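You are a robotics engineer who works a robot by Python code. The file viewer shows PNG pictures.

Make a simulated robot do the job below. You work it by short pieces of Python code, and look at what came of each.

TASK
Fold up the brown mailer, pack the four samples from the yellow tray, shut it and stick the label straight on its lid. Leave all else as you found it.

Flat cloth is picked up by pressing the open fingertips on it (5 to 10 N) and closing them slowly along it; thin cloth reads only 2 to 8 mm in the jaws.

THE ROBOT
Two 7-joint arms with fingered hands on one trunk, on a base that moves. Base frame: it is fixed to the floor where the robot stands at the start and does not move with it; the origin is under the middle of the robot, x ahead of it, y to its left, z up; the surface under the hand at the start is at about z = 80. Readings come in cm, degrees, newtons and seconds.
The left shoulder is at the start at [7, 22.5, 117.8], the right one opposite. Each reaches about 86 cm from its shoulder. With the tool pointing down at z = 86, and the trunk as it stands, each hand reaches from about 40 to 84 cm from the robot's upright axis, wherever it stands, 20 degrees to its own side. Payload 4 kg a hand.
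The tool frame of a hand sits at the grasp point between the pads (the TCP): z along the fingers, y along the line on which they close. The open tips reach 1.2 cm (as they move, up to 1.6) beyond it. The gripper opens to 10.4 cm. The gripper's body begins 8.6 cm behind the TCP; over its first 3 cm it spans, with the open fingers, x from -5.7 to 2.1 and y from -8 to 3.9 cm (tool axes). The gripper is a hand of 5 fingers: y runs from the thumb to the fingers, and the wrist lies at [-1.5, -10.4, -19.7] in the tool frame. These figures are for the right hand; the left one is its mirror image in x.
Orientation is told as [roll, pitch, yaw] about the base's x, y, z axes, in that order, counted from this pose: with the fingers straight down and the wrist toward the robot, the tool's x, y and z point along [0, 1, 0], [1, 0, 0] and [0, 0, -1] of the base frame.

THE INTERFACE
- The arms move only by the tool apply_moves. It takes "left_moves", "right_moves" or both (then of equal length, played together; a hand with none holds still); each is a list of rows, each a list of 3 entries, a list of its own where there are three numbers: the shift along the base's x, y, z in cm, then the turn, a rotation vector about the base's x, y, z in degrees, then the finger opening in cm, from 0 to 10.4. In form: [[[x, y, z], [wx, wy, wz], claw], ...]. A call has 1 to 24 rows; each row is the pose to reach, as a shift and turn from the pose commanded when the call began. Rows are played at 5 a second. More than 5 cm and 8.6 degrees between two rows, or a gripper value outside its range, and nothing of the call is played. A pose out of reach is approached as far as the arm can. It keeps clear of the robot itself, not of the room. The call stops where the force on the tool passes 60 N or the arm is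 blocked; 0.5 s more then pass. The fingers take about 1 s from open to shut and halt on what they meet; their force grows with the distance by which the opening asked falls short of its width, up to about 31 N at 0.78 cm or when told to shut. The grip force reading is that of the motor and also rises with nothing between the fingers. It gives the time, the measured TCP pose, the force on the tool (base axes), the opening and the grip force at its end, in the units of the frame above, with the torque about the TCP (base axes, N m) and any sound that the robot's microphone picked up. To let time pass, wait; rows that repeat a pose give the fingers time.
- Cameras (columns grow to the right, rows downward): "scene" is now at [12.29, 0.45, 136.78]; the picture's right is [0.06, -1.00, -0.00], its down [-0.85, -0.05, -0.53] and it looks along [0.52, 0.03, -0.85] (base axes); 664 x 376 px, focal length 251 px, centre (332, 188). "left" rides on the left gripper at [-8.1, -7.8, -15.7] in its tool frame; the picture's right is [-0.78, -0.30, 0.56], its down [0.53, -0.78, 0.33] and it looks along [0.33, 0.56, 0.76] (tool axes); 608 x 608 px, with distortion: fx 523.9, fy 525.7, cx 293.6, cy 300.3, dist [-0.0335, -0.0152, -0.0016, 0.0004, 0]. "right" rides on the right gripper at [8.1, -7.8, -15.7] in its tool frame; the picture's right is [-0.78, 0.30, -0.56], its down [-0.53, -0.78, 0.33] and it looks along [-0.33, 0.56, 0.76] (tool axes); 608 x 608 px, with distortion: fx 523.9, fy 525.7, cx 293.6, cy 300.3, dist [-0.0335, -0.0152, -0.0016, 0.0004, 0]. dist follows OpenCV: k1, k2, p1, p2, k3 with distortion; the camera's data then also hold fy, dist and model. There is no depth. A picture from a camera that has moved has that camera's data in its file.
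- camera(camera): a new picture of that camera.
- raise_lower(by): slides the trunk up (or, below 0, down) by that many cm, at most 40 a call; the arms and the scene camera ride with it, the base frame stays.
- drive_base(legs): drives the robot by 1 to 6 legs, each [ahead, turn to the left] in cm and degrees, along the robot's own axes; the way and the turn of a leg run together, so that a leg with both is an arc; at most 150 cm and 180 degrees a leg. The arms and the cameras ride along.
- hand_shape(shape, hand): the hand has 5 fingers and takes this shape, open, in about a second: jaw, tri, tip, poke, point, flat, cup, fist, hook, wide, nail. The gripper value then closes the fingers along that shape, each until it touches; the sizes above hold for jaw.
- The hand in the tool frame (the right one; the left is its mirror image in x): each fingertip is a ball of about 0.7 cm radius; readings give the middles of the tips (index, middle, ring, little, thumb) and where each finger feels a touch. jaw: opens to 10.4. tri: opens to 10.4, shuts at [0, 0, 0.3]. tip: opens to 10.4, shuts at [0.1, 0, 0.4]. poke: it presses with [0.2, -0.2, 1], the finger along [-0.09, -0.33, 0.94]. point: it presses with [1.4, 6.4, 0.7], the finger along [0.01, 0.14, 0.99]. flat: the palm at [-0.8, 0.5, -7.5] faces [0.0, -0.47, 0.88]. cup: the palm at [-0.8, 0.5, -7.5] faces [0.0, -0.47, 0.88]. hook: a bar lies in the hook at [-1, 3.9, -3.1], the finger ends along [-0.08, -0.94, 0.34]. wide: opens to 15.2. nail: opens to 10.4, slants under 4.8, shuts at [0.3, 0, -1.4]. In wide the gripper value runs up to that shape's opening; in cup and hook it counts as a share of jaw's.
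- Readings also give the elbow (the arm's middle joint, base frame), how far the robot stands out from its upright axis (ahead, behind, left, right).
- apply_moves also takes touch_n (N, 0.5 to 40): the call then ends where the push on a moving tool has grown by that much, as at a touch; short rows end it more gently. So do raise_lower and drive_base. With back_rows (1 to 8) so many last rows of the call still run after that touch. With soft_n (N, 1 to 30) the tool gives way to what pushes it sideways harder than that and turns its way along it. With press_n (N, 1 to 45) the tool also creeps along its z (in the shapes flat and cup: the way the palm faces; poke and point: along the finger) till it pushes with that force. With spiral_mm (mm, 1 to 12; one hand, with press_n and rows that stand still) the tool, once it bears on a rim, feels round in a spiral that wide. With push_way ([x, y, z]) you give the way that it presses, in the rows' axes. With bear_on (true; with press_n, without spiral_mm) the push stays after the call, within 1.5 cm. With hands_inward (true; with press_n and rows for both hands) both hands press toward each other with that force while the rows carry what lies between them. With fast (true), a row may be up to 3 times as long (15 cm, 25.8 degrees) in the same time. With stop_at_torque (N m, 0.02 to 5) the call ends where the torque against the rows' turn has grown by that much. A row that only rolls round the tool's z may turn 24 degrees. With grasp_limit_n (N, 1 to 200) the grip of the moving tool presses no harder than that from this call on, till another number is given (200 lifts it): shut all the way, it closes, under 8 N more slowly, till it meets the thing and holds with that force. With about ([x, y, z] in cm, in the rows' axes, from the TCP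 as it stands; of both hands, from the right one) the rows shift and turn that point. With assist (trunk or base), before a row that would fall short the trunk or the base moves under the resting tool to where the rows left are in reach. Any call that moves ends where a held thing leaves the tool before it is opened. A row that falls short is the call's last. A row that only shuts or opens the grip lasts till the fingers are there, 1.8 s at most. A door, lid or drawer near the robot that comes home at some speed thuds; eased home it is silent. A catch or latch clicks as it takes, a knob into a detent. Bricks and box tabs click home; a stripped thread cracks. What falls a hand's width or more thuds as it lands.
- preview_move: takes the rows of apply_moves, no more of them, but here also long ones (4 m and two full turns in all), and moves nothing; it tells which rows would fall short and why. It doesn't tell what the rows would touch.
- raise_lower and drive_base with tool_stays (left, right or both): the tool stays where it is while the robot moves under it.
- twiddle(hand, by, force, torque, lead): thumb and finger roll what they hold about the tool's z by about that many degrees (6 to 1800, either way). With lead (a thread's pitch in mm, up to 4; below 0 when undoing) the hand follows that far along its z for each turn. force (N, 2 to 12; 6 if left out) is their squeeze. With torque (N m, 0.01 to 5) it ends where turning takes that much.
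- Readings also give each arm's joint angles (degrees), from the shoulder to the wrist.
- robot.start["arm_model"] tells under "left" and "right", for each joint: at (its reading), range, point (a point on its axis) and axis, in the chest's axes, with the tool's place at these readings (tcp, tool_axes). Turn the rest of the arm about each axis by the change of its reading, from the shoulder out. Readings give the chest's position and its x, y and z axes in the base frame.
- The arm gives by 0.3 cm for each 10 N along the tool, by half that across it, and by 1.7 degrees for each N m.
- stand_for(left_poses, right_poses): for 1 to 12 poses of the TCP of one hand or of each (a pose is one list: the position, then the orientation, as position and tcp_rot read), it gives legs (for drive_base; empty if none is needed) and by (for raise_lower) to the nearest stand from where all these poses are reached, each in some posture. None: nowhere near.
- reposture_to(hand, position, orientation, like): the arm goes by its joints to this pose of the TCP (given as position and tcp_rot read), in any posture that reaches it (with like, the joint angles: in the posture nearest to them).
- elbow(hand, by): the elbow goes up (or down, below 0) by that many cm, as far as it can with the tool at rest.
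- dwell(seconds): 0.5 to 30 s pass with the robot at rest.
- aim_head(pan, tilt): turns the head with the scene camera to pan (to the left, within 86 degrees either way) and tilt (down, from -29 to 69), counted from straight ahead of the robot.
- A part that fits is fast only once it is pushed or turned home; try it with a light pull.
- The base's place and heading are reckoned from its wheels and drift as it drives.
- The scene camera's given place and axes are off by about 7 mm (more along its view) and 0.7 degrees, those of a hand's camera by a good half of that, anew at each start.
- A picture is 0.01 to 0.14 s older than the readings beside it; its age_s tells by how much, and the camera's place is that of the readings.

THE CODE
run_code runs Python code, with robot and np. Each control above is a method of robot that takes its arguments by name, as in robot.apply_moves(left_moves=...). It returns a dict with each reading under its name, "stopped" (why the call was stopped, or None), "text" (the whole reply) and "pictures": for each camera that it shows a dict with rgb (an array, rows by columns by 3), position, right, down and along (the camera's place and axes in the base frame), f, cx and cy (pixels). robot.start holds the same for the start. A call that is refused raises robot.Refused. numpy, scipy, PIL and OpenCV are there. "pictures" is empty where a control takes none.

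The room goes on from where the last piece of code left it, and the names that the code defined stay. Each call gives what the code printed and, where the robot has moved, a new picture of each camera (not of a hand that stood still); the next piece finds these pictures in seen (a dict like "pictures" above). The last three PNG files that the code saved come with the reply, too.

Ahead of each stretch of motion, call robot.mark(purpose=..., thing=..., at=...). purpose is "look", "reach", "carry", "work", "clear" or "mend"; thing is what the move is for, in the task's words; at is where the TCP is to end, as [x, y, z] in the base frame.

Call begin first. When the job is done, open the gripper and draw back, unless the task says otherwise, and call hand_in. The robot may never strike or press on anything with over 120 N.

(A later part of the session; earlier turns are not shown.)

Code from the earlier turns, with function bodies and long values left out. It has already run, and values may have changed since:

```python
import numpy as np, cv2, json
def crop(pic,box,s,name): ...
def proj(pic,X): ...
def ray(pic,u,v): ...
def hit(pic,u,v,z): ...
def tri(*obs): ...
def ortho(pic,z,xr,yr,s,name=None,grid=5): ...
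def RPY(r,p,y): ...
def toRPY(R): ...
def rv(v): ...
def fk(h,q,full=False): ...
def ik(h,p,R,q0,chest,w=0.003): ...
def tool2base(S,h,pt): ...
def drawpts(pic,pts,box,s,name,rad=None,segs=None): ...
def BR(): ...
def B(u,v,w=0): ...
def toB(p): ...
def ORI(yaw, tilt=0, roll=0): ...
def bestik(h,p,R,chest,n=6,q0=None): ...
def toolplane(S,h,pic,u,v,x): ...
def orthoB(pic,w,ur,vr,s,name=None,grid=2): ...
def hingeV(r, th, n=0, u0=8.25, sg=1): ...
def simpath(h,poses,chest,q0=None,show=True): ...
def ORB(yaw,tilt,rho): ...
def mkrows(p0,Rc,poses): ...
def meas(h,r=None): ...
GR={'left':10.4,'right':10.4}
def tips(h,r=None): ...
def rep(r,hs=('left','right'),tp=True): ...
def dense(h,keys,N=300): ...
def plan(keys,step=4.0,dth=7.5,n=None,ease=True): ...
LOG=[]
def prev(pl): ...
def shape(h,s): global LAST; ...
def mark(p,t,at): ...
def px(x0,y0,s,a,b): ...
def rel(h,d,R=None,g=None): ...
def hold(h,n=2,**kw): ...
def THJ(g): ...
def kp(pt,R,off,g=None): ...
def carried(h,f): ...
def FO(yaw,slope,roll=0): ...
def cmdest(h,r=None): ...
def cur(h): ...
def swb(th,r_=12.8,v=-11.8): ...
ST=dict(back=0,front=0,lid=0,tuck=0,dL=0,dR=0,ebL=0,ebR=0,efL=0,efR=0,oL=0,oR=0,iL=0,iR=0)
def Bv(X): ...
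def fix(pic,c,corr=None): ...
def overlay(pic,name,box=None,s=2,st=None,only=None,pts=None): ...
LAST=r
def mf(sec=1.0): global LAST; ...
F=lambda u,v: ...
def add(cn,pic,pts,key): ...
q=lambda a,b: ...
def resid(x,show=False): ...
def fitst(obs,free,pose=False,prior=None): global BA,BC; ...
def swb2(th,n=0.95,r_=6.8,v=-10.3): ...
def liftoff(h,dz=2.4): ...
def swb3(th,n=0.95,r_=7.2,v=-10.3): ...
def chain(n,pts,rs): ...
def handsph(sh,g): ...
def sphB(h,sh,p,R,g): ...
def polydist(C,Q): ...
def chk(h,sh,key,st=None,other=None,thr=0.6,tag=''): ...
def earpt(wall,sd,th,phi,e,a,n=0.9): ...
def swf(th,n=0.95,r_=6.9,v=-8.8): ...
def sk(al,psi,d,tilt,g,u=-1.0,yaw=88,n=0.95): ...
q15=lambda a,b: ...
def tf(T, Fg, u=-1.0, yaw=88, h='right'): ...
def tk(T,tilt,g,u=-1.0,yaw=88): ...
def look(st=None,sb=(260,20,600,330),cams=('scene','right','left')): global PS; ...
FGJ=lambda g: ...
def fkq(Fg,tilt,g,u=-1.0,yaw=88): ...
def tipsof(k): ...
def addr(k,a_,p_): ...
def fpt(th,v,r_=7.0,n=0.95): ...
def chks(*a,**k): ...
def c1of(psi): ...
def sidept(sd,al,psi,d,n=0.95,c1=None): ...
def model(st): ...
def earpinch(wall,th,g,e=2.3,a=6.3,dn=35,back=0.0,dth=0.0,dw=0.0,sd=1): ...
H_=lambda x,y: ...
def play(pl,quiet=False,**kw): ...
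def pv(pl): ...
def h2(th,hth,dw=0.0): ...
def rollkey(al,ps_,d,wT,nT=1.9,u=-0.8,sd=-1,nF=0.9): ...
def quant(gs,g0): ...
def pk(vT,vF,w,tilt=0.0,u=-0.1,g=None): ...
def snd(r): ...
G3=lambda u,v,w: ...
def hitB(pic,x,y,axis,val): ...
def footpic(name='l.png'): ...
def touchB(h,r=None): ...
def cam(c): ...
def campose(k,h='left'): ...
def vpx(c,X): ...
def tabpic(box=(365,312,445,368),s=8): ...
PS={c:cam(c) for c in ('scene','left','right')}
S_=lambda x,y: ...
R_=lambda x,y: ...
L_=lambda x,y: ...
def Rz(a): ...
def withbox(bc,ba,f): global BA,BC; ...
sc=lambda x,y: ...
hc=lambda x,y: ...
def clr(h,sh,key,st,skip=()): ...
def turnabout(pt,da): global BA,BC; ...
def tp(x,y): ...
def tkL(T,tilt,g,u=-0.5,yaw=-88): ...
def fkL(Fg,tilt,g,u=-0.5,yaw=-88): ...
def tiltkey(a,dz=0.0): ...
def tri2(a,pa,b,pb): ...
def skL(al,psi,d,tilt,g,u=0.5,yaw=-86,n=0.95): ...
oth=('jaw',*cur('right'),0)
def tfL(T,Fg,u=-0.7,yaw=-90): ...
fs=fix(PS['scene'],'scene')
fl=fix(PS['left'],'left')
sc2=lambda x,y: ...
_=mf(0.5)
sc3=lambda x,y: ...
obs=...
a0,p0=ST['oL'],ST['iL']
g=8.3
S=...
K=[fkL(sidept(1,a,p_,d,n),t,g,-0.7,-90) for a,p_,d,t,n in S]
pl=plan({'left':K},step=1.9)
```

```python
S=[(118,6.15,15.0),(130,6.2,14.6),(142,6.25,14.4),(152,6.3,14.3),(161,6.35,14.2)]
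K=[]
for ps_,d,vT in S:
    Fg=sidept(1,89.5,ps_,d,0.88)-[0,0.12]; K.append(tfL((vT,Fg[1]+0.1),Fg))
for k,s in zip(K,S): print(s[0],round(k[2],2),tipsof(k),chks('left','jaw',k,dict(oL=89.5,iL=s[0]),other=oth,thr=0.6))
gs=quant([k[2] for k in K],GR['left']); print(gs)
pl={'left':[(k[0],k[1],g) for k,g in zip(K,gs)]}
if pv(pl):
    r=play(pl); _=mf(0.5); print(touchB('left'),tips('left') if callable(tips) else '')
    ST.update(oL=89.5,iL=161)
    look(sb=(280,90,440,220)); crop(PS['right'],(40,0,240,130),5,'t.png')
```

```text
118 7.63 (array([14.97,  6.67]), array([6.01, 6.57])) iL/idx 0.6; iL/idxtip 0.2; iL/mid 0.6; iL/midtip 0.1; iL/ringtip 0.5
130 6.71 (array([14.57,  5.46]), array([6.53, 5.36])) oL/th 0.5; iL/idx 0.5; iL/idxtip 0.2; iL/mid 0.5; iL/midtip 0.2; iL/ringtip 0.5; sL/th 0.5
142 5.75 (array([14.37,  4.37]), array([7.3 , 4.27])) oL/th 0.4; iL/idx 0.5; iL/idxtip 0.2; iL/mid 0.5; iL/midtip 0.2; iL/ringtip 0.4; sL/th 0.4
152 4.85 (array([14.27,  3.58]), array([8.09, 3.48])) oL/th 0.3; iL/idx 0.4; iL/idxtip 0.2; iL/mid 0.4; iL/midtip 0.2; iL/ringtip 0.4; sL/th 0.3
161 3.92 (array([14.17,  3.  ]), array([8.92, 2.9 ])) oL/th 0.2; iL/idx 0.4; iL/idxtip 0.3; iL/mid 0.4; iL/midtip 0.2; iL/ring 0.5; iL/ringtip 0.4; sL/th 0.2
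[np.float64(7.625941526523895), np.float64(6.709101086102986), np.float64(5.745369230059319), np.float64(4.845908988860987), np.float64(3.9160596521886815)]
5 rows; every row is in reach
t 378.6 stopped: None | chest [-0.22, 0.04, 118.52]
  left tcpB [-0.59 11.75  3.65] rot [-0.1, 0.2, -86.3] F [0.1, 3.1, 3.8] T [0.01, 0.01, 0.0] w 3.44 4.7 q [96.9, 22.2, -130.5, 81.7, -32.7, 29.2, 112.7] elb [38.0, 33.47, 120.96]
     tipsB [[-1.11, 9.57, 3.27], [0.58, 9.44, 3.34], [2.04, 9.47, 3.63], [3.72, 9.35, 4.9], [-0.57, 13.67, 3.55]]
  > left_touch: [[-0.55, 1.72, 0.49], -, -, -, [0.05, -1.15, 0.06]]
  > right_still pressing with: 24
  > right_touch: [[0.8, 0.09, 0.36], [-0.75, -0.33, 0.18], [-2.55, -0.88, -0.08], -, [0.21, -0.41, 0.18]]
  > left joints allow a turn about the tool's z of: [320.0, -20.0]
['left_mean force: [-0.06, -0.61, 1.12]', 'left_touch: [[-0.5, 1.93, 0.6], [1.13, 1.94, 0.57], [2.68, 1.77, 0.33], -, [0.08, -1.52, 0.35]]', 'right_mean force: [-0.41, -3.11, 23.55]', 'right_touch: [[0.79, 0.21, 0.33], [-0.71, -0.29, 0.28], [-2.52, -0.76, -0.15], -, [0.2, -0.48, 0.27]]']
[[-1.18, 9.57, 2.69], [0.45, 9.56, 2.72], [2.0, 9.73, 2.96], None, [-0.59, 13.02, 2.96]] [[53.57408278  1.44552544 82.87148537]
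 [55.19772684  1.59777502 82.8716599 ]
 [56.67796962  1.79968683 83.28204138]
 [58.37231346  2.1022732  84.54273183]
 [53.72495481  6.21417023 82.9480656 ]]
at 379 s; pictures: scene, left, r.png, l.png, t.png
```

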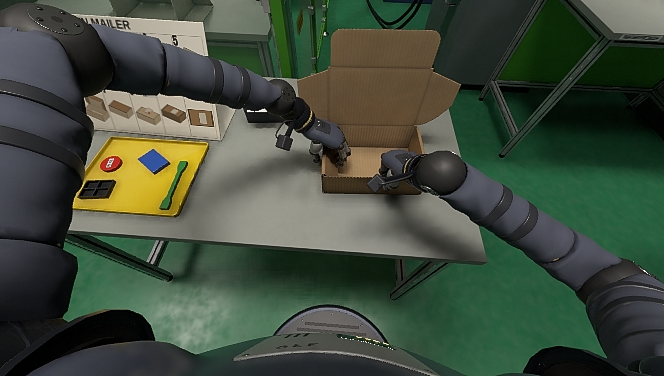

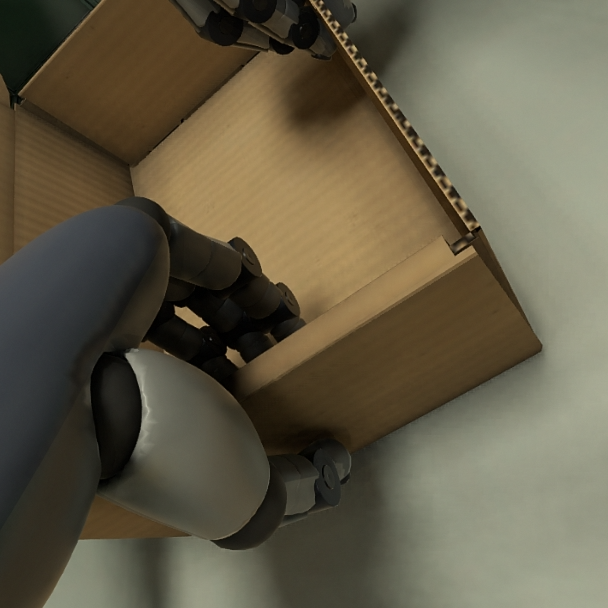

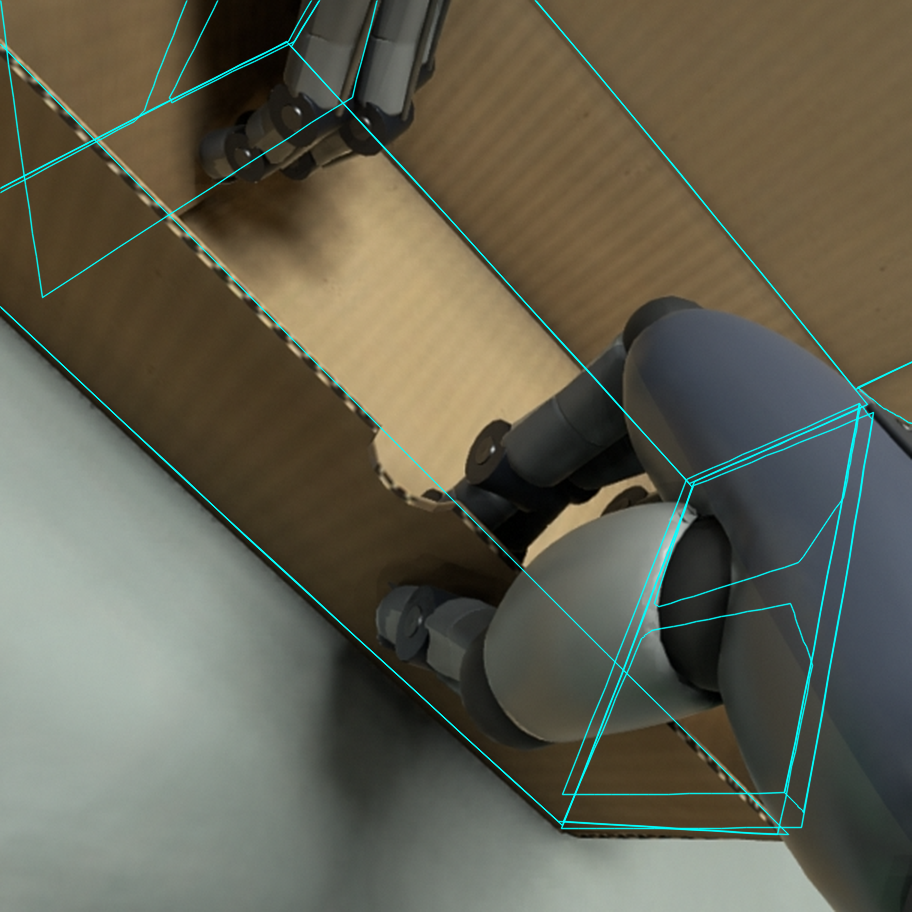

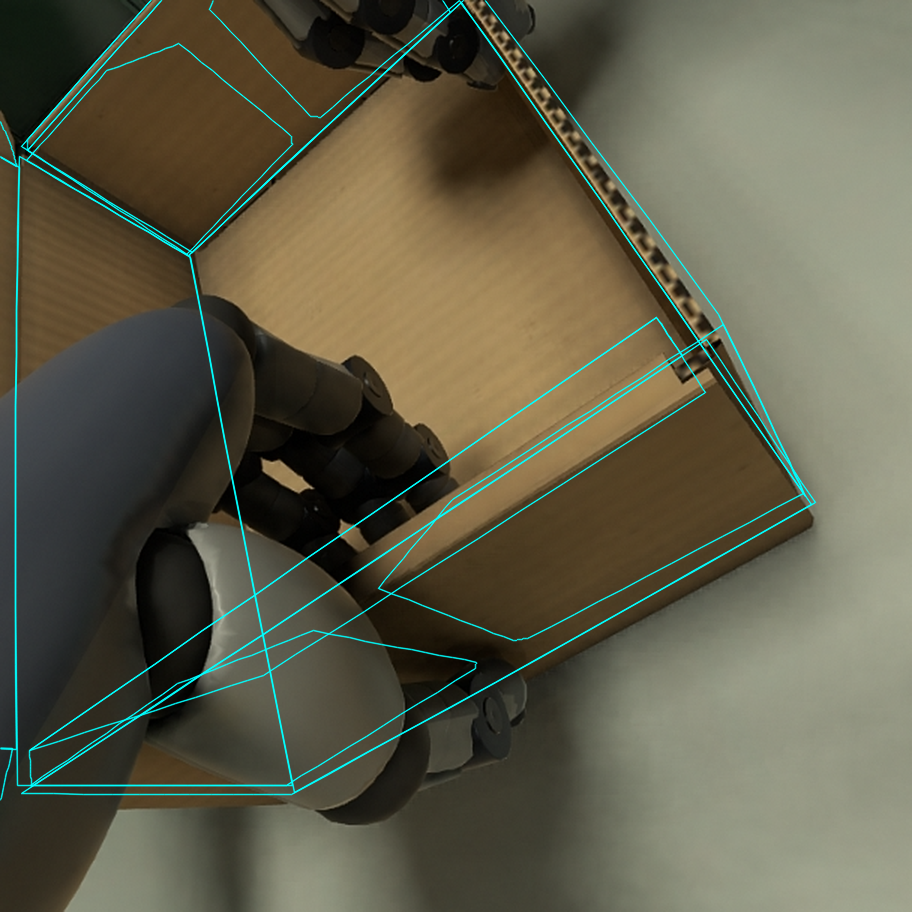

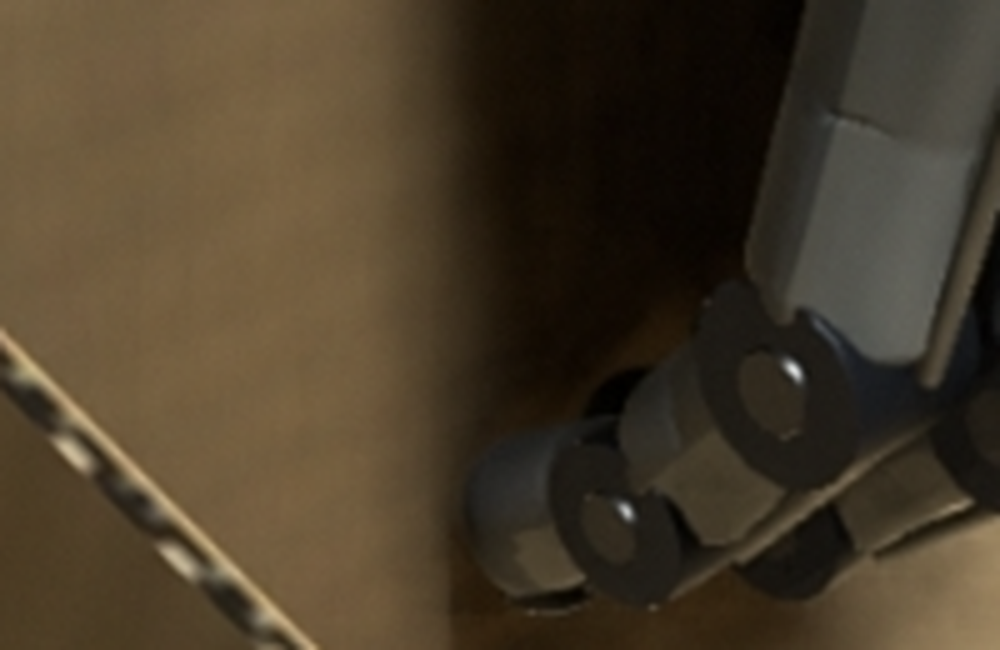

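```python
print(toB(meas('left')[0]),toB(cur('left')[0]),LAST['left_gripper_width'],LAST['left_gripper_force'])
OL=ORI(-90,0)
K=[(B(-0.7,v,w),OL,g) for v,w,g in ((11.8,3.05,3.1),(12.1,2.85,2.3),(12.35,2.7,1.6),(12.55,2.6,0.9),(12.6,2.55,0.0),(12.6,2.55,0.0))]
mark('work','press inner left wall out against the ears',K[-1][0])
r=play({'left':K},grasp_limit_n=200); print(r['text'][:600]); _=mf(0.6); print(_['text'][:200]); print(touchB('left'))
ST.update(oL=90,iL=180)
look(sb=(280,90,440,220)); crop(PS['right'],(40,0,240,130),5,'t.png')
```

```text
[-0.67359282 11.50058236  3.3       ] [-0.7        11.53430135  3.2613274 ] 3.39 0.8
t 381.1 stopped: None | chest [-0.38, -0.03, 118.52]
  left tcpB [-0.7  12.77  2.89] rot [0.0, -0.1, -86.4] F [-2.2, 4.4, 7.2] T [-0.03, 0.03, -0.1] w 1.48 30.8 q [95.9, 23.6, -130.1, 81.7, -32.8, 29.5, 111.1] elb [38.02, 34.35, 120.42]
     tipsB [[-1.11, 11.73, 2.64], [0.43, 11.61, 2.65], [2.05, 11.47, 2.99], [3.48, 11.48, 4.17], [-0.7, 13.52, 2.9]]
  > left_touch: [[-0.39, 0.68, 0.26], [1.14, 0.66, 0.12], [2.71, 0.68, -0.06], -, [-0.01, -0.2, 0.01]]
  > right_still pressing with: 24
  > right_touch: [[0.75, 0.06, 0.3], [-0.68, -0.33, 0.37], [-2.49, -0.81, -0.15], -, [0.18, -0.36, 0.24]]
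  > left joints allow a turn about the tool's z of: [320.0, -20.0]
clock: 381.1
left_position: [53.8, 5.17, 82.89]
left_tcp_rot: [0.0, -0.1, -86.4]
left_ft_force: [-2.2, 4.4, 7.2]
left_ft_torque: [-0.03, 0.03, -0.1]
left_gripper_width: 1.48
left_gripper_force: 30.8
left_shape: jaw
left_fingertips: [[-0.41, 1.04, 0.25], [1.13, 1.15, 0.24], [2.75, 1.29, -0.1], [4.18, 1.28, -1.28], [0.0, -0.75, -0.01]]
left_touch: [[-0.39, 0.68, 0.26], [1.14, 0.66, 0.12], [2.71, 0.68, -0.06], -, [-0.01, -0.2, 0.01]]
left_joint angles: [95.9, 23.6, -130.1, 81.7, -32.8, 29.5, 111.1]
left_elbow: [38.02, 34.35, 120.42]
right_position: [47.35, -11.03, 84.89]
right_tcp_rot: [-0.2, -2.
['left_mean force: [-2.09, 4.16, 6.34]', 'left_touch: [[-0.37, 0.71, 0.17], [1.18, 0.75, 0.23], [2.68, 0.7, -0.15], -, [-0.02, -0.21, -0.01]]', 'right_mean force: [0.86, -4.32, 22.68]', 'right_touch: [[0.83, 0.15, 0.45], [-0.69, -0.33, 0.34], [-2.44, -0.77, -0.17], -, [0.16, -0.47, 0.24]]']
clock: 381.7
left_position: [53.8, 5.16, 82.9]
left_tcp_rot: [0.0, 0.0, -86.5]
left_ft_force: [-1.7, 4.1, 7.1]
left_mean force: [-2.09, 4.16, 6.34]
left_ft_torque: [-0.02, 0.04, -0.08]
left_gripper_wi
[[-1.08, 12.05, 2.73], [0.47, 12.0, 2.67], [1.97, 12.05, 3.05], None, [-0.72, 12.97, 2.91]]
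at 382 s; pictures: scene, left, r.png, l.png, t.png
```

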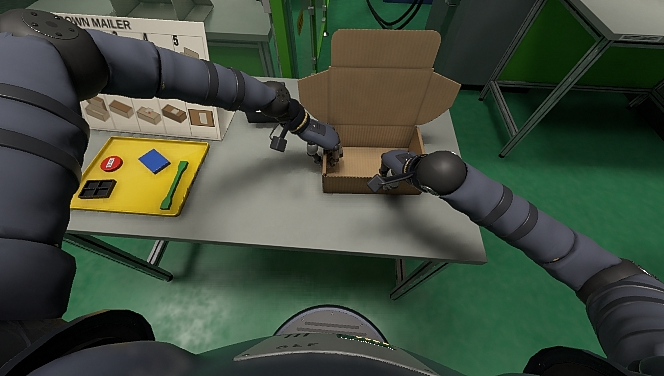

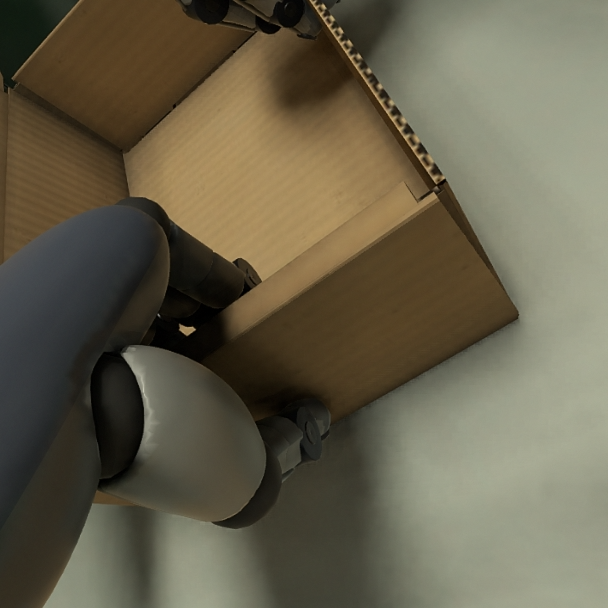

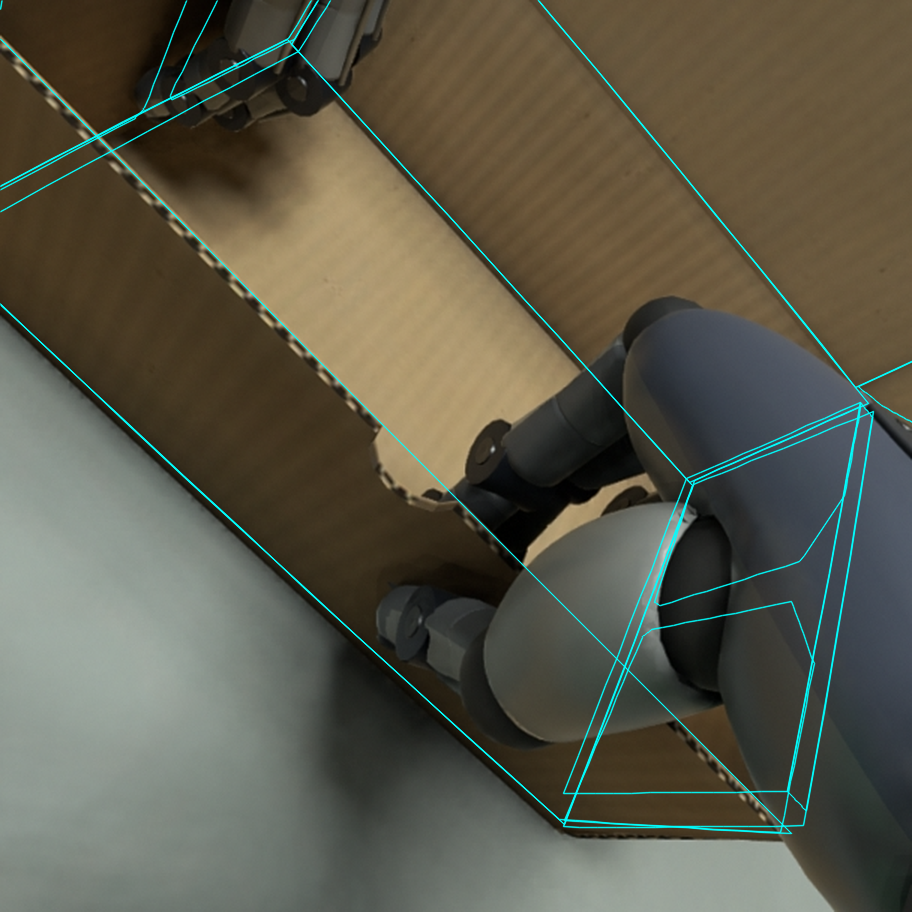

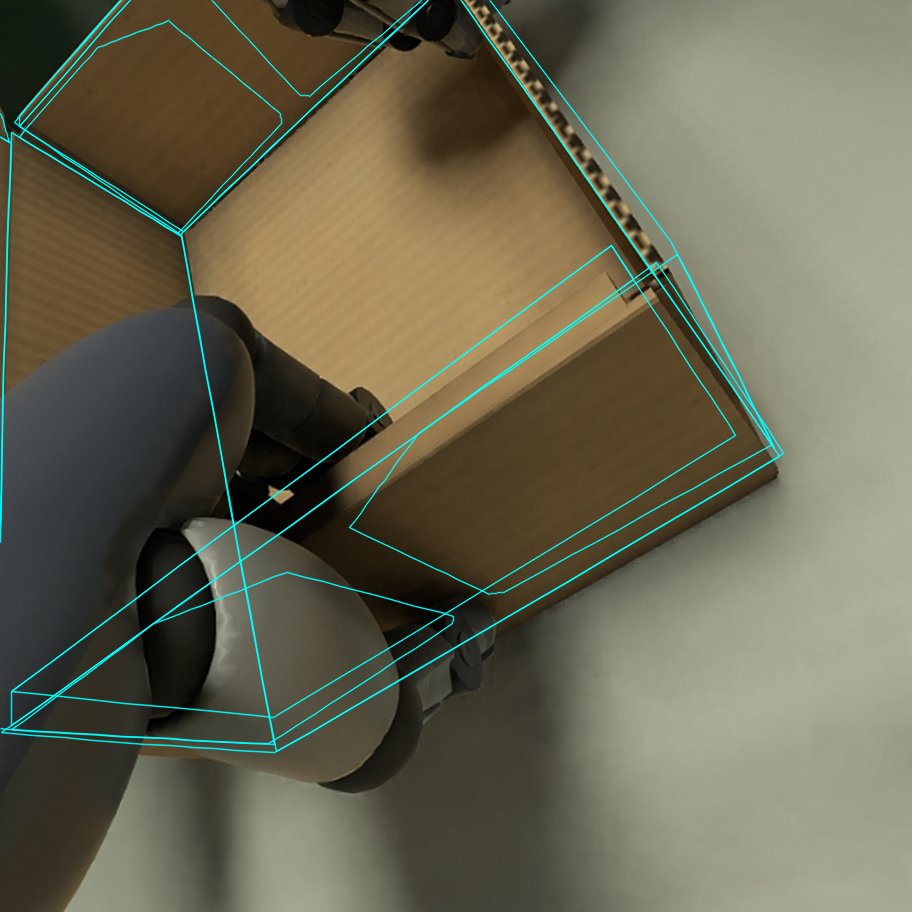

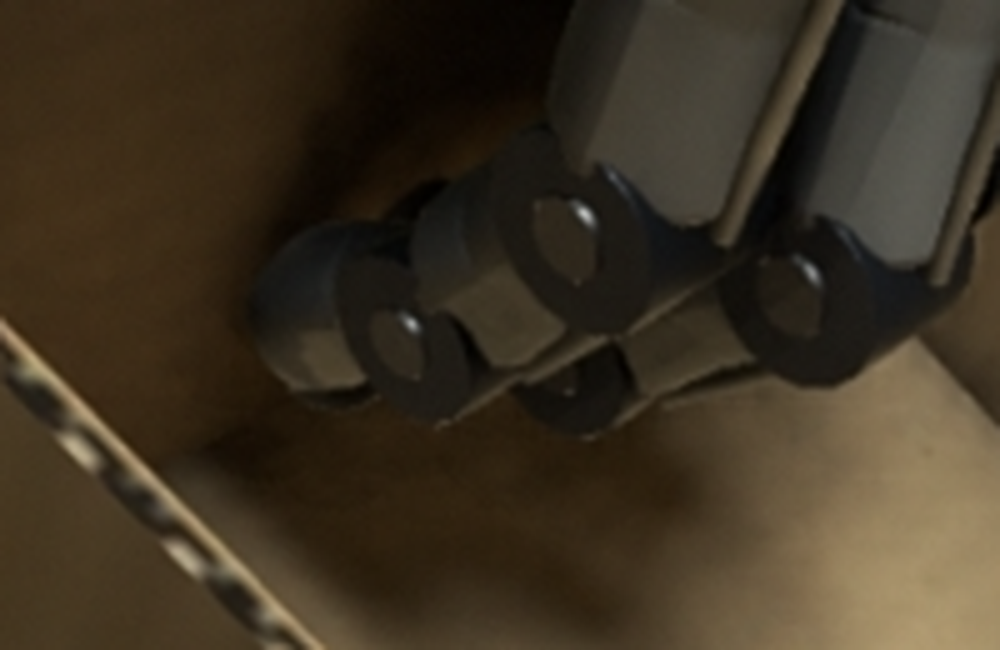

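```python
print([ (r_['clock'],[k for k in r_.keys() if 'sound' in k or 'heard' in k]) for r_ in LOG if any(w in r_['text'].lower() for w in ('click','sound','heard','thud'))])
print(list(LAST.keys()))
mark('work','press inner left wall out against the ears and down',K[-1][0])
p,R=cur('left'); dv=BR()@np.array([0,1.,0])
rows=[(p+dv*s,R,0.0) for s in (0.15,0.3,0.45,0.5,0.5,0.5,0.5,0.5)]
r=play({'left':rows},press_n=26); print([l for l in r['text'].split('\n') if not l.startswith(('left_','right_'))]); print(touchB('left'))
look(sb=(280,90,440,220),cams=('left','right')); crop(PS['left'],(330,130,490,260),6,'t.png')
```

```text
[]
['stopped', 'text', 'clock', 'left_position', 'left_tcp_rot', 'left_ft_force', 'left_mean force', 'left_ft_torque', 'left_gripper_width', 'left_gripper_force', 'left_shape', 'left_fingertips', 'left_touch', 'left_joint angles', 'left_elbow', 'right_position', 'right_tcp_rot', 'right_ft_force', 'right_mean force', 'right_still pressing with', 'right_ft_torque', 'right_gripper_width', 'right_gripper_force', 'right_shape', 'right_fingertips', 'right_touch', 'right_joint angles', 'right_elbow', 'trunk travel left (down, up)', 'robot x, y, heading', 'stands out', 'chest position', 'chest axes', 'head pan, tilt', 'pictures']
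t 383.4 stopped: None | chest [-0.52, -0.01, 118.5]
  left tcpB [-0.57 12.8   2.84] rot [0.5, -0.6, -86.5] F [-2.5, 0.2, 25.5] T [-0.07, -0.03, -0.1] w 1.46 31.4 q [95.1, 24.1, -129.5, 81.2, -32.8, 29.5, 109.9] elb [37.76, 34.49, 119.95]
     tipsB [[-1.13, 11.66, 2.69], [0.44, 11.55, 2.6], [2.17, 11.5, 2.98], [3.59, 11.5, 4.06], [-0.52, 13.46, 2.8]]
  > left_mean force: [-3.5, 0.91, 25.28]
  > left_touch: [[-0.49, 0.79, 0.23], [1.0, 0.79, 0.17], [2.66, 0.84, -0.14], [4.21, 0.87, -1.28], [0.0, -0.19, -0.01]]
  > right_mean force: [2.26, -2.81, 22.51]
  > right_still pressing with: 24
  > right_touch: [[0.79, 0.11, 0.36], [-0.68, -0.32, 0.35], [-2.47, -0.65, -0.15], -, [0.19, -0.4, 0.26]]
  > left joints allow a turn about the tool's z of: [320.0, -20.0]
['clock: 383.4', "left joints allow a turn about the tool's z of: [320.0, -20.0]", 'trunk travel left (down, up): [-67.8, 26.2]', 'robot x, y, heading: [0.06, -0.21, -0.1]', 'stands out: [60.2, 27.0, 42.7, 50.0]', 'chest position: [-0.52, -0.01, 118.5]', 'chest axes: [[1.0, -0.0001, 0.0049], [0.0001, 1.0, 0.0001], [-0.0049, -0.0001, 1.0]]', 'head pan, tilt: [3.6, 58.3]']
[[-1.06, 12.01, 2.61], [0.43, 12.0, 2.69], [2.09, 11.95, 3.01], [3.63, 11.93, 4.17], [-0.57, 12.99, 2.85]]
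at 383 s; pictures: scene, l.png, r.png, t.png
```

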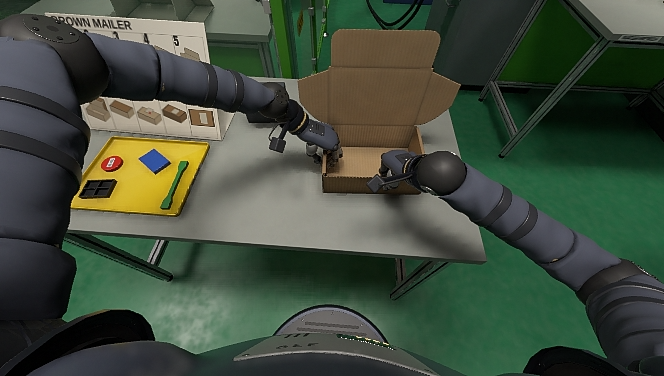

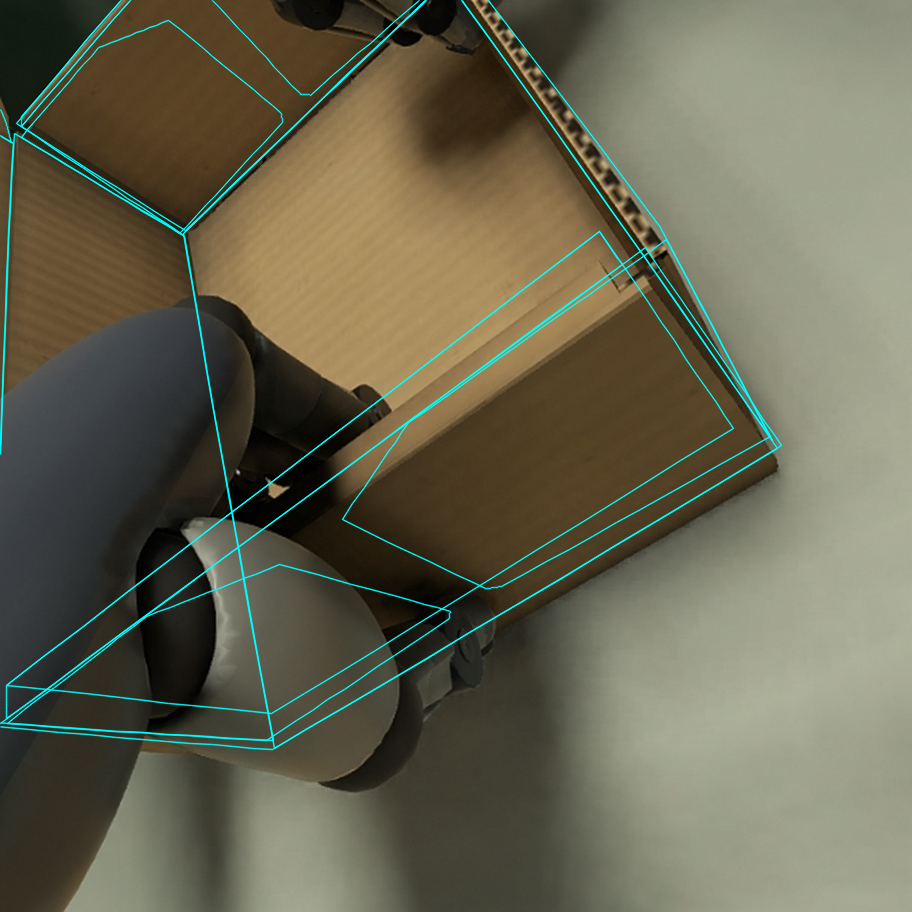

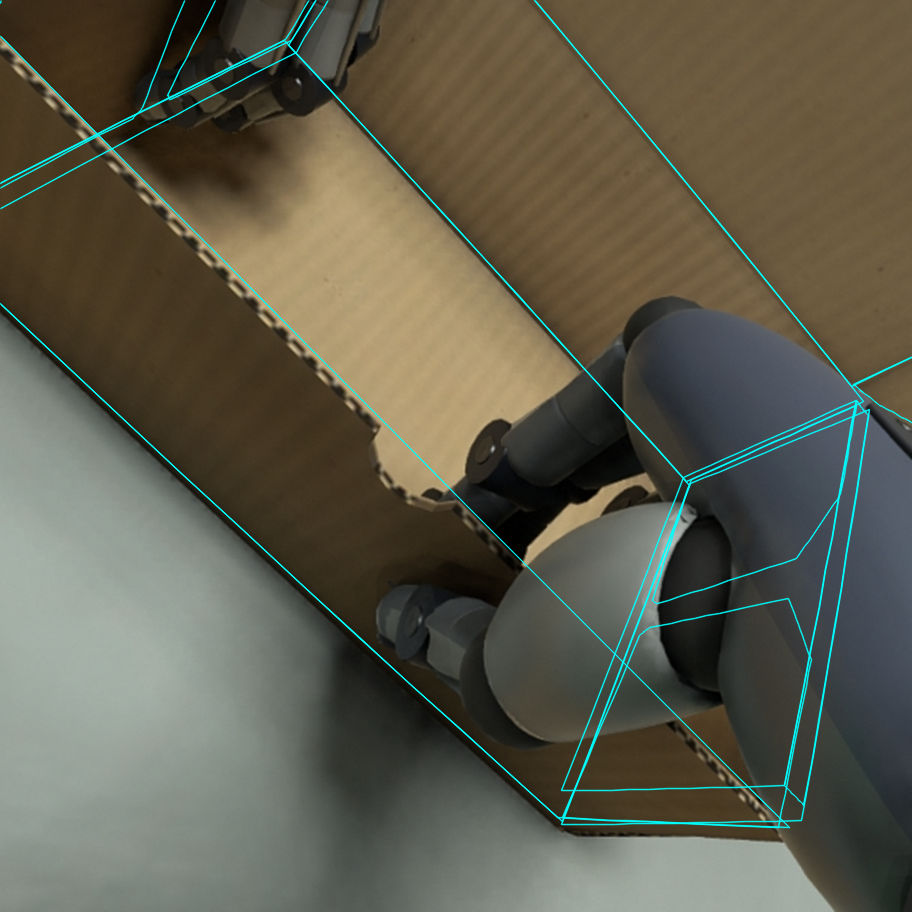

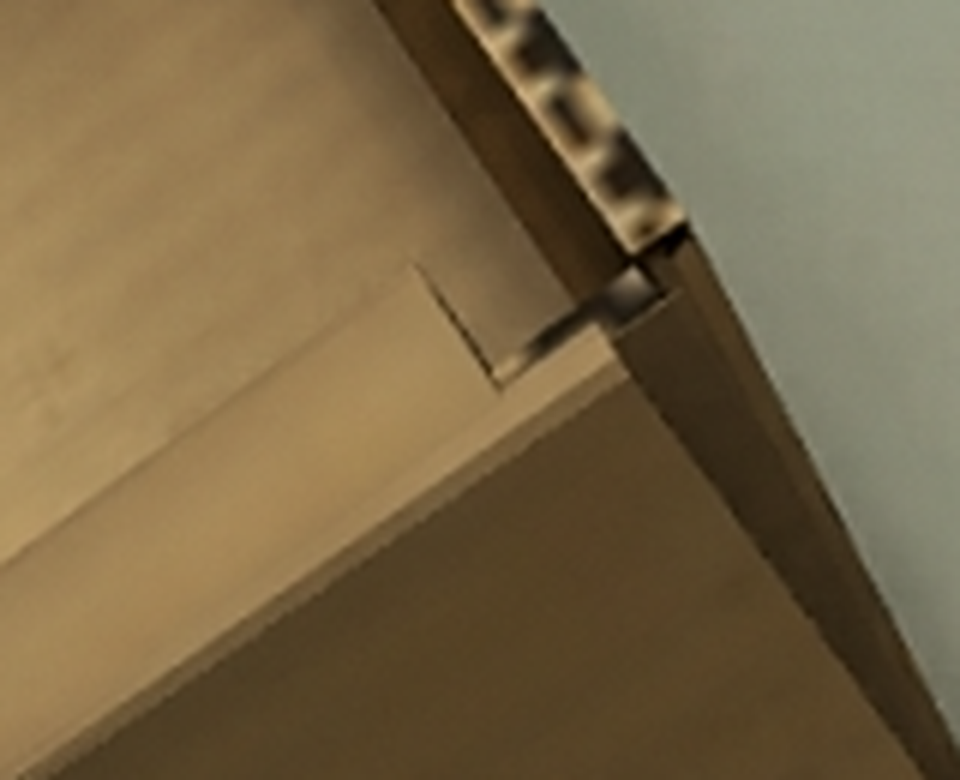

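```python
fl=fix(PS['left'],'left')
tp=lambda x,y:(330+x/6-.5,130+y/6-.5)
for n,(x,y),u in [('outer top low',(643,398),-8.25),('outer top',(630,372),-8.25),('outer top in',(597,325),-8.25),('strip a',(497,385),-7.85),('strip b',(413,262),-7.85),('front top out',(690,222),-8.85),('front top in',(632,258),-8.6)]:
    print(n,[hitB(fl,*tp(x,y),0,u+du).tolist() for du in (-0.2,0,0.2)])
print(toB(fl['position']))
print(hitB(fl,*hc(779,465),2,0.0))
im=PS['right']['rgb'].astype(float); im=np.clip((im/255)**0.55*255*1.15,0,255).astype(np.uint8); crop(im,(50,20,250,130),5,'t.png')
im=PS['left']['rgb']; crop(im,(100,20,300,180),5,'t2.png')
```

```text
outer top low [[-8.45, 26.91, 26.42], [-8.25, 19.05, 16.08], [-8.05, 11.19, 5.75]]
outer top [[-8.45, 27.55, 27.09], [-8.25, 18.91, 15.93], [-8.05, 10.26, 4.77]]
outer top in [[-8.45, 27.71, 26.97], [-8.25, 18.87, 15.96], [-8.05, 10.03, 4.94]]
strip a [[-8.05, 17.41, 14.16], [-7.85, 14.79, 10.92], [-7.65, 12.17, 7.67]]
strip b [[-8.05, 17.19, 14.25], [-7.85, 14.38, 11.08], [-7.65, 11.58, 7.91]]
front top out [[-9.05, 0.65, -6.31], [-8.85, 5.86, 0.06], [-8.65, 11.07, 6.44]]
front top in [[-8.8, -44.01, -60.74], [-8.6, -18.84, -30.02], [-8.4, 6.33, 0.7]]
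[-8.28729808 20.51865495 18.00947896]
[-8.07 12.88  0.  ]
at 383 s; pictures: t.png, t2.png
```

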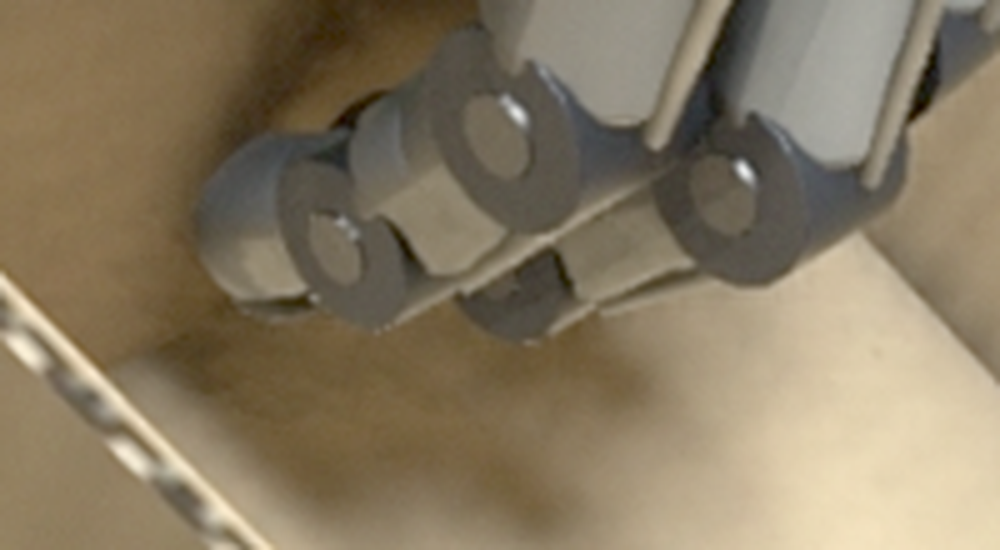

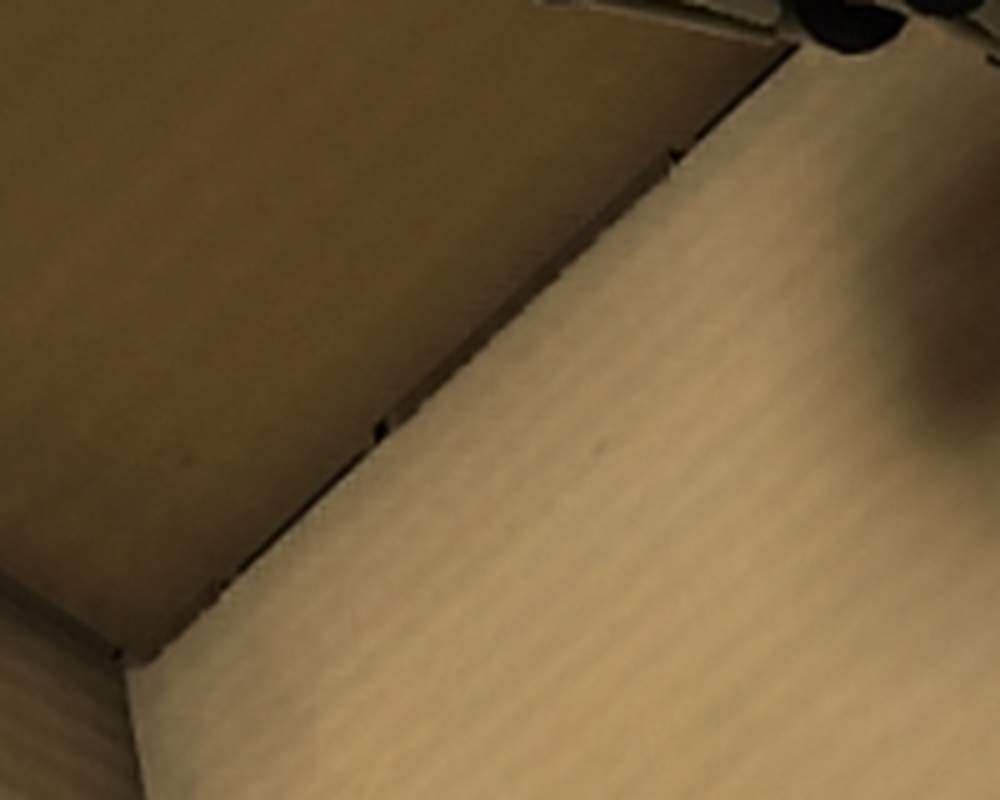

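```python
pLm,RLm=meas('left')[:2]; othL=('jaw',np.array(pLm),RLm,0.6)
def hd(key,sh='jaw',h='right',other=othL):
    N,C,Rr_=sphB(h,sh,*key); N2,C2,R2=sphB('left' if h=='right' else 'right',*other)
    D=np.linalg.norm(C[:,None]-C2[None],axis=2)-Rr_[:,None]-R2[None]; i,j=np.unravel_index(D.argmin(),D.shape); return round(float(D.min()),1),N[i],N2[j]
TH0=np.array([0,-0.75,0.3]); IX0=np.array([0.6,0.7,0.4])
for yaw in (-25,-10,5,20):
  for tilt in (0,8,16):
    for roll in (0,-12,12):
        R=ORI(yaw,tilt,roll); k=kp(B(-7.0,11.9,9.45),R,TH0,0.0)
        print(yaw,tilt,roll,hd(k),toB(k[0]+R@IX0).round(2))
```

```text
-25 0 0 (0.4, 'idx', 'palm') [-5.43 11.83  9.35]
-25 0 -12 (-0.2, 'idx', 'palm') [-5.45 11.8   9.23]
-25 0 12 (1.1, 'idx', 'palm') [-5.43 11.84  9.48]
-25 8 0 (1.0, 'idx', 'palm') [-5.43 11.83  9.55]
-25 8 -12 (0.4, 'idx', 'palm') [-5.43 11.84  9.43]
-25 8 12 (1.6, 'idx', 'palm') [-5.45 11.8   9.68]
-25 16 0 (1.6, 'idx', 'palm') [-5.46 11.84  9.75]
-25 16 -12 (1.0, 'idx', 'palm') [-5.44 11.89  9.62]
-25 16 12 (2.1, 'idx', 'palm') [-5.49 11.77  9.87]
-10 0 0 (0.2, 'idx', 'palm') [-5.47 12.24  9.35]
-10 0 -12 (-0.3, 'idx', 'palm') [-5.47 12.21  9.23]
-10 0 12 (0.6, 'idx', 'palm') [-5.47 12.25  9.48]
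-10 8 0 (0.9, 'idx', 'palm') [-5.47 12.24  9.55]
-10 8 -12 (0.6, 'idx', 'palm') [-5.47 12.25  9.43]
-10 8 12 (1.2, 'idx', 'palm') [-5.47 12.21  9.68]
-10 16 0 (1.6, 'idx', 'palm') [-5.5  12.24  9.75]
-10 16 -12 (1.3, 'idx', 'palm') [-5.49 12.29  9.62]
-10 16 12 (1.9, 'idx', 'palm') [-5.51 12.17  9.87]
5 0 0 (0.4, 'idx', 'palm') [-5.61 12.62  9.35]
5 0 -12 (-0.0, 'idx', 'palm') [-5.6  12.59  9.23]
5 0 12 (0.3, 'idx', 'palm') [-5.61 12.63  9.48]
5 8 0 (1.1, 'idx', 'palm') [-5.61 12.62  9.55]
5 8 -12 (0.9, 'idx', 'palm') [-5.61 12.63  9.43]
5 8 12 (1.0, 'idx', 'palm') [-5.6  12.59  9.68]
5 16 0 (1.8, 'idx', 'palm') [-5.64 12.62  9.75]
5 16 -12 (1.8, 'idx', 'palm') [-5.64 12.67  9.62]
5 16 12 (1.7, 'idx', 'palm') [-5.63 12.55  9.87]
20 0 0 (0.2, 'mid', 'palm') [-5.84 12.96  9.35]
20 0 -12 (0.4, 'ring', 'palm') [-5.83 12.93  9.23]
20 0 12 (0.1, 'mid', 'palm') [-5.85 12.97  9.48]
20 8 0 (0.9, 'mid', 'palm') [-5.84 12.96  9.55]
20 8 -12 (1.1, 'mid', 'palm') [-5.85 12.97  9.43]
20 8 12 (0.8, 'ring', 'kn') [-5.83 12.93  9.68]
20 16 0 (1.3, 'ring', 'kn') [-5.87 12.95  9.75]
20 16 -12 (1.4, 'ringtip', 'kn') [-5.89 13.    9.62]
20 16 12 (1.2, 'ring', 'kn') [-5.84 12.88  9.87]
at 383 s; pictures: none, as the robot has not moved
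```

```python
for n,(x,y) in [('outer top',(630,372)),('strip a',(497,385)),('strip b',(413,262)),('strip b2',(0,565)),('outer2',(20,775))]:
    print(n,[hitB(fl,*tp(x,y),2,w).tolist() for w in (8.65,8.8)])
RP=ORI(-20,7,7)
kP=kp(B(-7.0,11.9,9.45),RP,TH0,0.0); print(hd(kP),toB(kP[0]+RP@IX0).round(2),toB(kP[0]))
GRs=dict(GR); GR['right']=2.4
pr=np.array(meas('right')[0]); Rr=meas('right')[1]
kr=[(pr+[0,0,3],Rr,2.4),(pr+[0,0,6.6],Rr,2.4),(B(-7.6,4,12.6),ORI(-5,4,4),1.0),(kP[0]+[0,0,2.2]+BR()@np.array([-0.3,-0.8,0]),RP,0.0),(kP[0]+[0,0,0.6],RP,0.0)]
plR=plan({'right':kr},step=3.5); GR.update(GRs)
for k in plR['right']: print(toB(k[0]).round(1),round(k[2],1),hd(k),chks('right','jaw',k,{},thr=0.5))
pv(plR)
```

```text
outer top [[-8.12, 13.27, 8.65], [-8.12, 13.39, 8.8]]
strip a [[-7.71, 12.96, 8.65], [-7.72, 13.08, 8.8]]
strip b [[-7.7, 12.23, 8.65], [-7.71, 12.37, 8.8]]
strip b2 [[-5.72, 12.21, 8.65], [-5.76, 12.34, 8.8]]
outer2 [[-5.43, 13.14, 8.65], [-5.47, 13.26, 8.8]]
(1.2, 'idx', 'palm') [-5.44 11.95  9.6 ] [-6.35106082 11.61333428  9.83626507]
[-8.4 -2.9  5.8] 2.4 (10.0, 'idx', 'kn') 
[-8.4 -2.9  9. ] 2.4 (10.4, 'idx', 'kn') 
[-8.4 -2.8 11.7] 2.3 (10.9, 'idx', 'kn') 
[-8.2 -0.9 12.3] 1.8 (9.5, 'idxtip', 'kn') 
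[-7.8  2.2 12.6] 1.3 (6.9, 'idxtip', 'kn') 
[-7.5  5.2 12.6] 0.8 (4.6, 'idxtip', 'kn') 
[-7.1  8.4 12.4] 0.4 (2.9, 'idxtip', 'kn') 
[-6.6 11.  11.9] 0.0 (2.1, 'idx', 'palm') 
[-6.4 11.6 10.4] 0.0 (1.3, 'idx', 'palm') 
9 rows; every row is in reach
at 383 s; pictures: scene
```

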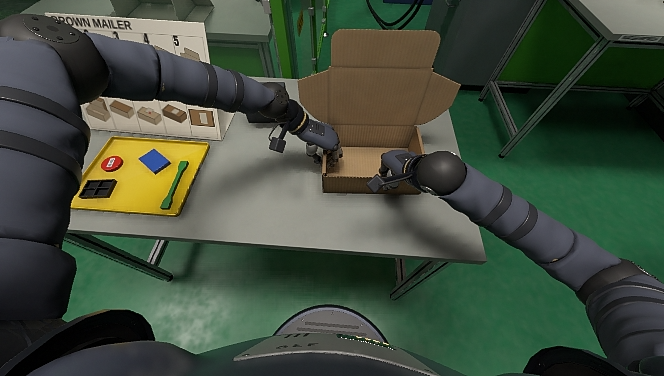

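```python
mark('work','keep inner left wall pressed out against the ears',meas('left')[0])
p,R=cur('left')
r=play({'left':[(p,R,0.0)]*4},press_n=4,grasp_limit_n=9); print(touchB('left'))
kP=kp(B(-7.0,12.05,9.45),RP,TH0,0.0)
GRs=dict(GR); GR['right']=2.4
p0,R0_=cur('right')
kr=[(pr+[0,0,3],Rr,2.4),(pr+[0,0,6.6],Rr,2.4),(B(-7.6,4,12.6),ORI(-5,4,4),1.0),(kP[0]+[0,0,2.2]+BR()@np.array([-0.3,-0.8,0]),RP,0.0),(kP[0]+[0,0,0.6],RP,0.0)]
plR=plan({'right':kr},step=3.5); GR.update(GRs)
plR={'right':[(p0+[0,0,0.7],R0_,2.4)]+plR['right']}
mark('reach','top of left side wall of brown mailer',kr[-1][0])
r=play(plR,grasp_limit_n=12)
look(sb=(280,90,440,220))
```

```text
t 384.8 stopped: None | chest [-0.37, -0.09, 118.45]
  left tcpB [-0.5  12.8   2.97] rot [0.0, -0.1, -86.5] F [0.0, -3.9, 5.3] T [-0.03, 0.0, -0.07] w 1.42 9.3 q [95.9, 24.0, -130.0, 81.7, -32.8, 29.8, 110.6] elb [37.68, 34.43, 120.64]
     tipsB [[-0.98, 11.55, 2.62], [0.56, 11.39, 2.62], [2.26, 11.39, 2.93], [3.68, 11.32, 4.23], [-0.49, 13.46, 2.86]]
  > left_mean force: [-0.2, -2.0, 9.15]
  > left_touch: [[-0.52, 0.89, 0.26], [1.14, 0.72, 0.31], [2.79, 0.82, -0.04], [4.19, 0.84, -1.26], [0.01, -0.07, 0.03]]
  > right_mean force: [-0.78, -3.02, 24.2]
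  > right_still pressing with: 24
  > right_touch: [[0.83, 0.14, 0.41], [-0.63, -0.22, 0.31], [-2.53, -0.81, -0.09], -, [0.27, -0.4, 0.17]]
  > left joints allow a turn about the tool's z of: [320.0, -20.0]
[[-1.02, 11.91, 2.71], [0.64, 12.08, 2.66], [2.29, 11.97, 3.01], [3.69, 11.95, 4.23], [-0.49, 12.87, 2.94]]
t 387.2 stopped: None | chest [-0.05, 0.1, 118.29]
  right tcpB [-6.41 11.69  9.91] rot [7.0, -6.0, -17.1] F [-0.9, 1.1, -1.0] T [-0.03, -0.03, 0.01] w 0.0 12.2 q [43.2, 5.7, -64.7, 110.5, -0.2, -111.0, 81.2] elb [30.25, -23.97, 94.64]
     tipsB [[-5.72, 12.12, 9.69], [-6.27, 10.57, 9.47], [-6.98, 8.92, 9.68], [-7.6, 7.36, 10.64], [-7.01, 11.97, 9.55]]
  > left_touch: [[-0.63, 0.8, 0.24], [1.1, 0.8, 0.28], [2.81, 0.78, 0.03], [4.16, 0.77, -1.18], [-0.05, -0.18, 0.06]]
  > right joints allow a turn about the tool's z of: [10.0, -270.0]
at 387 s; pictures: scene, right, s.png, r.png, l.png
```

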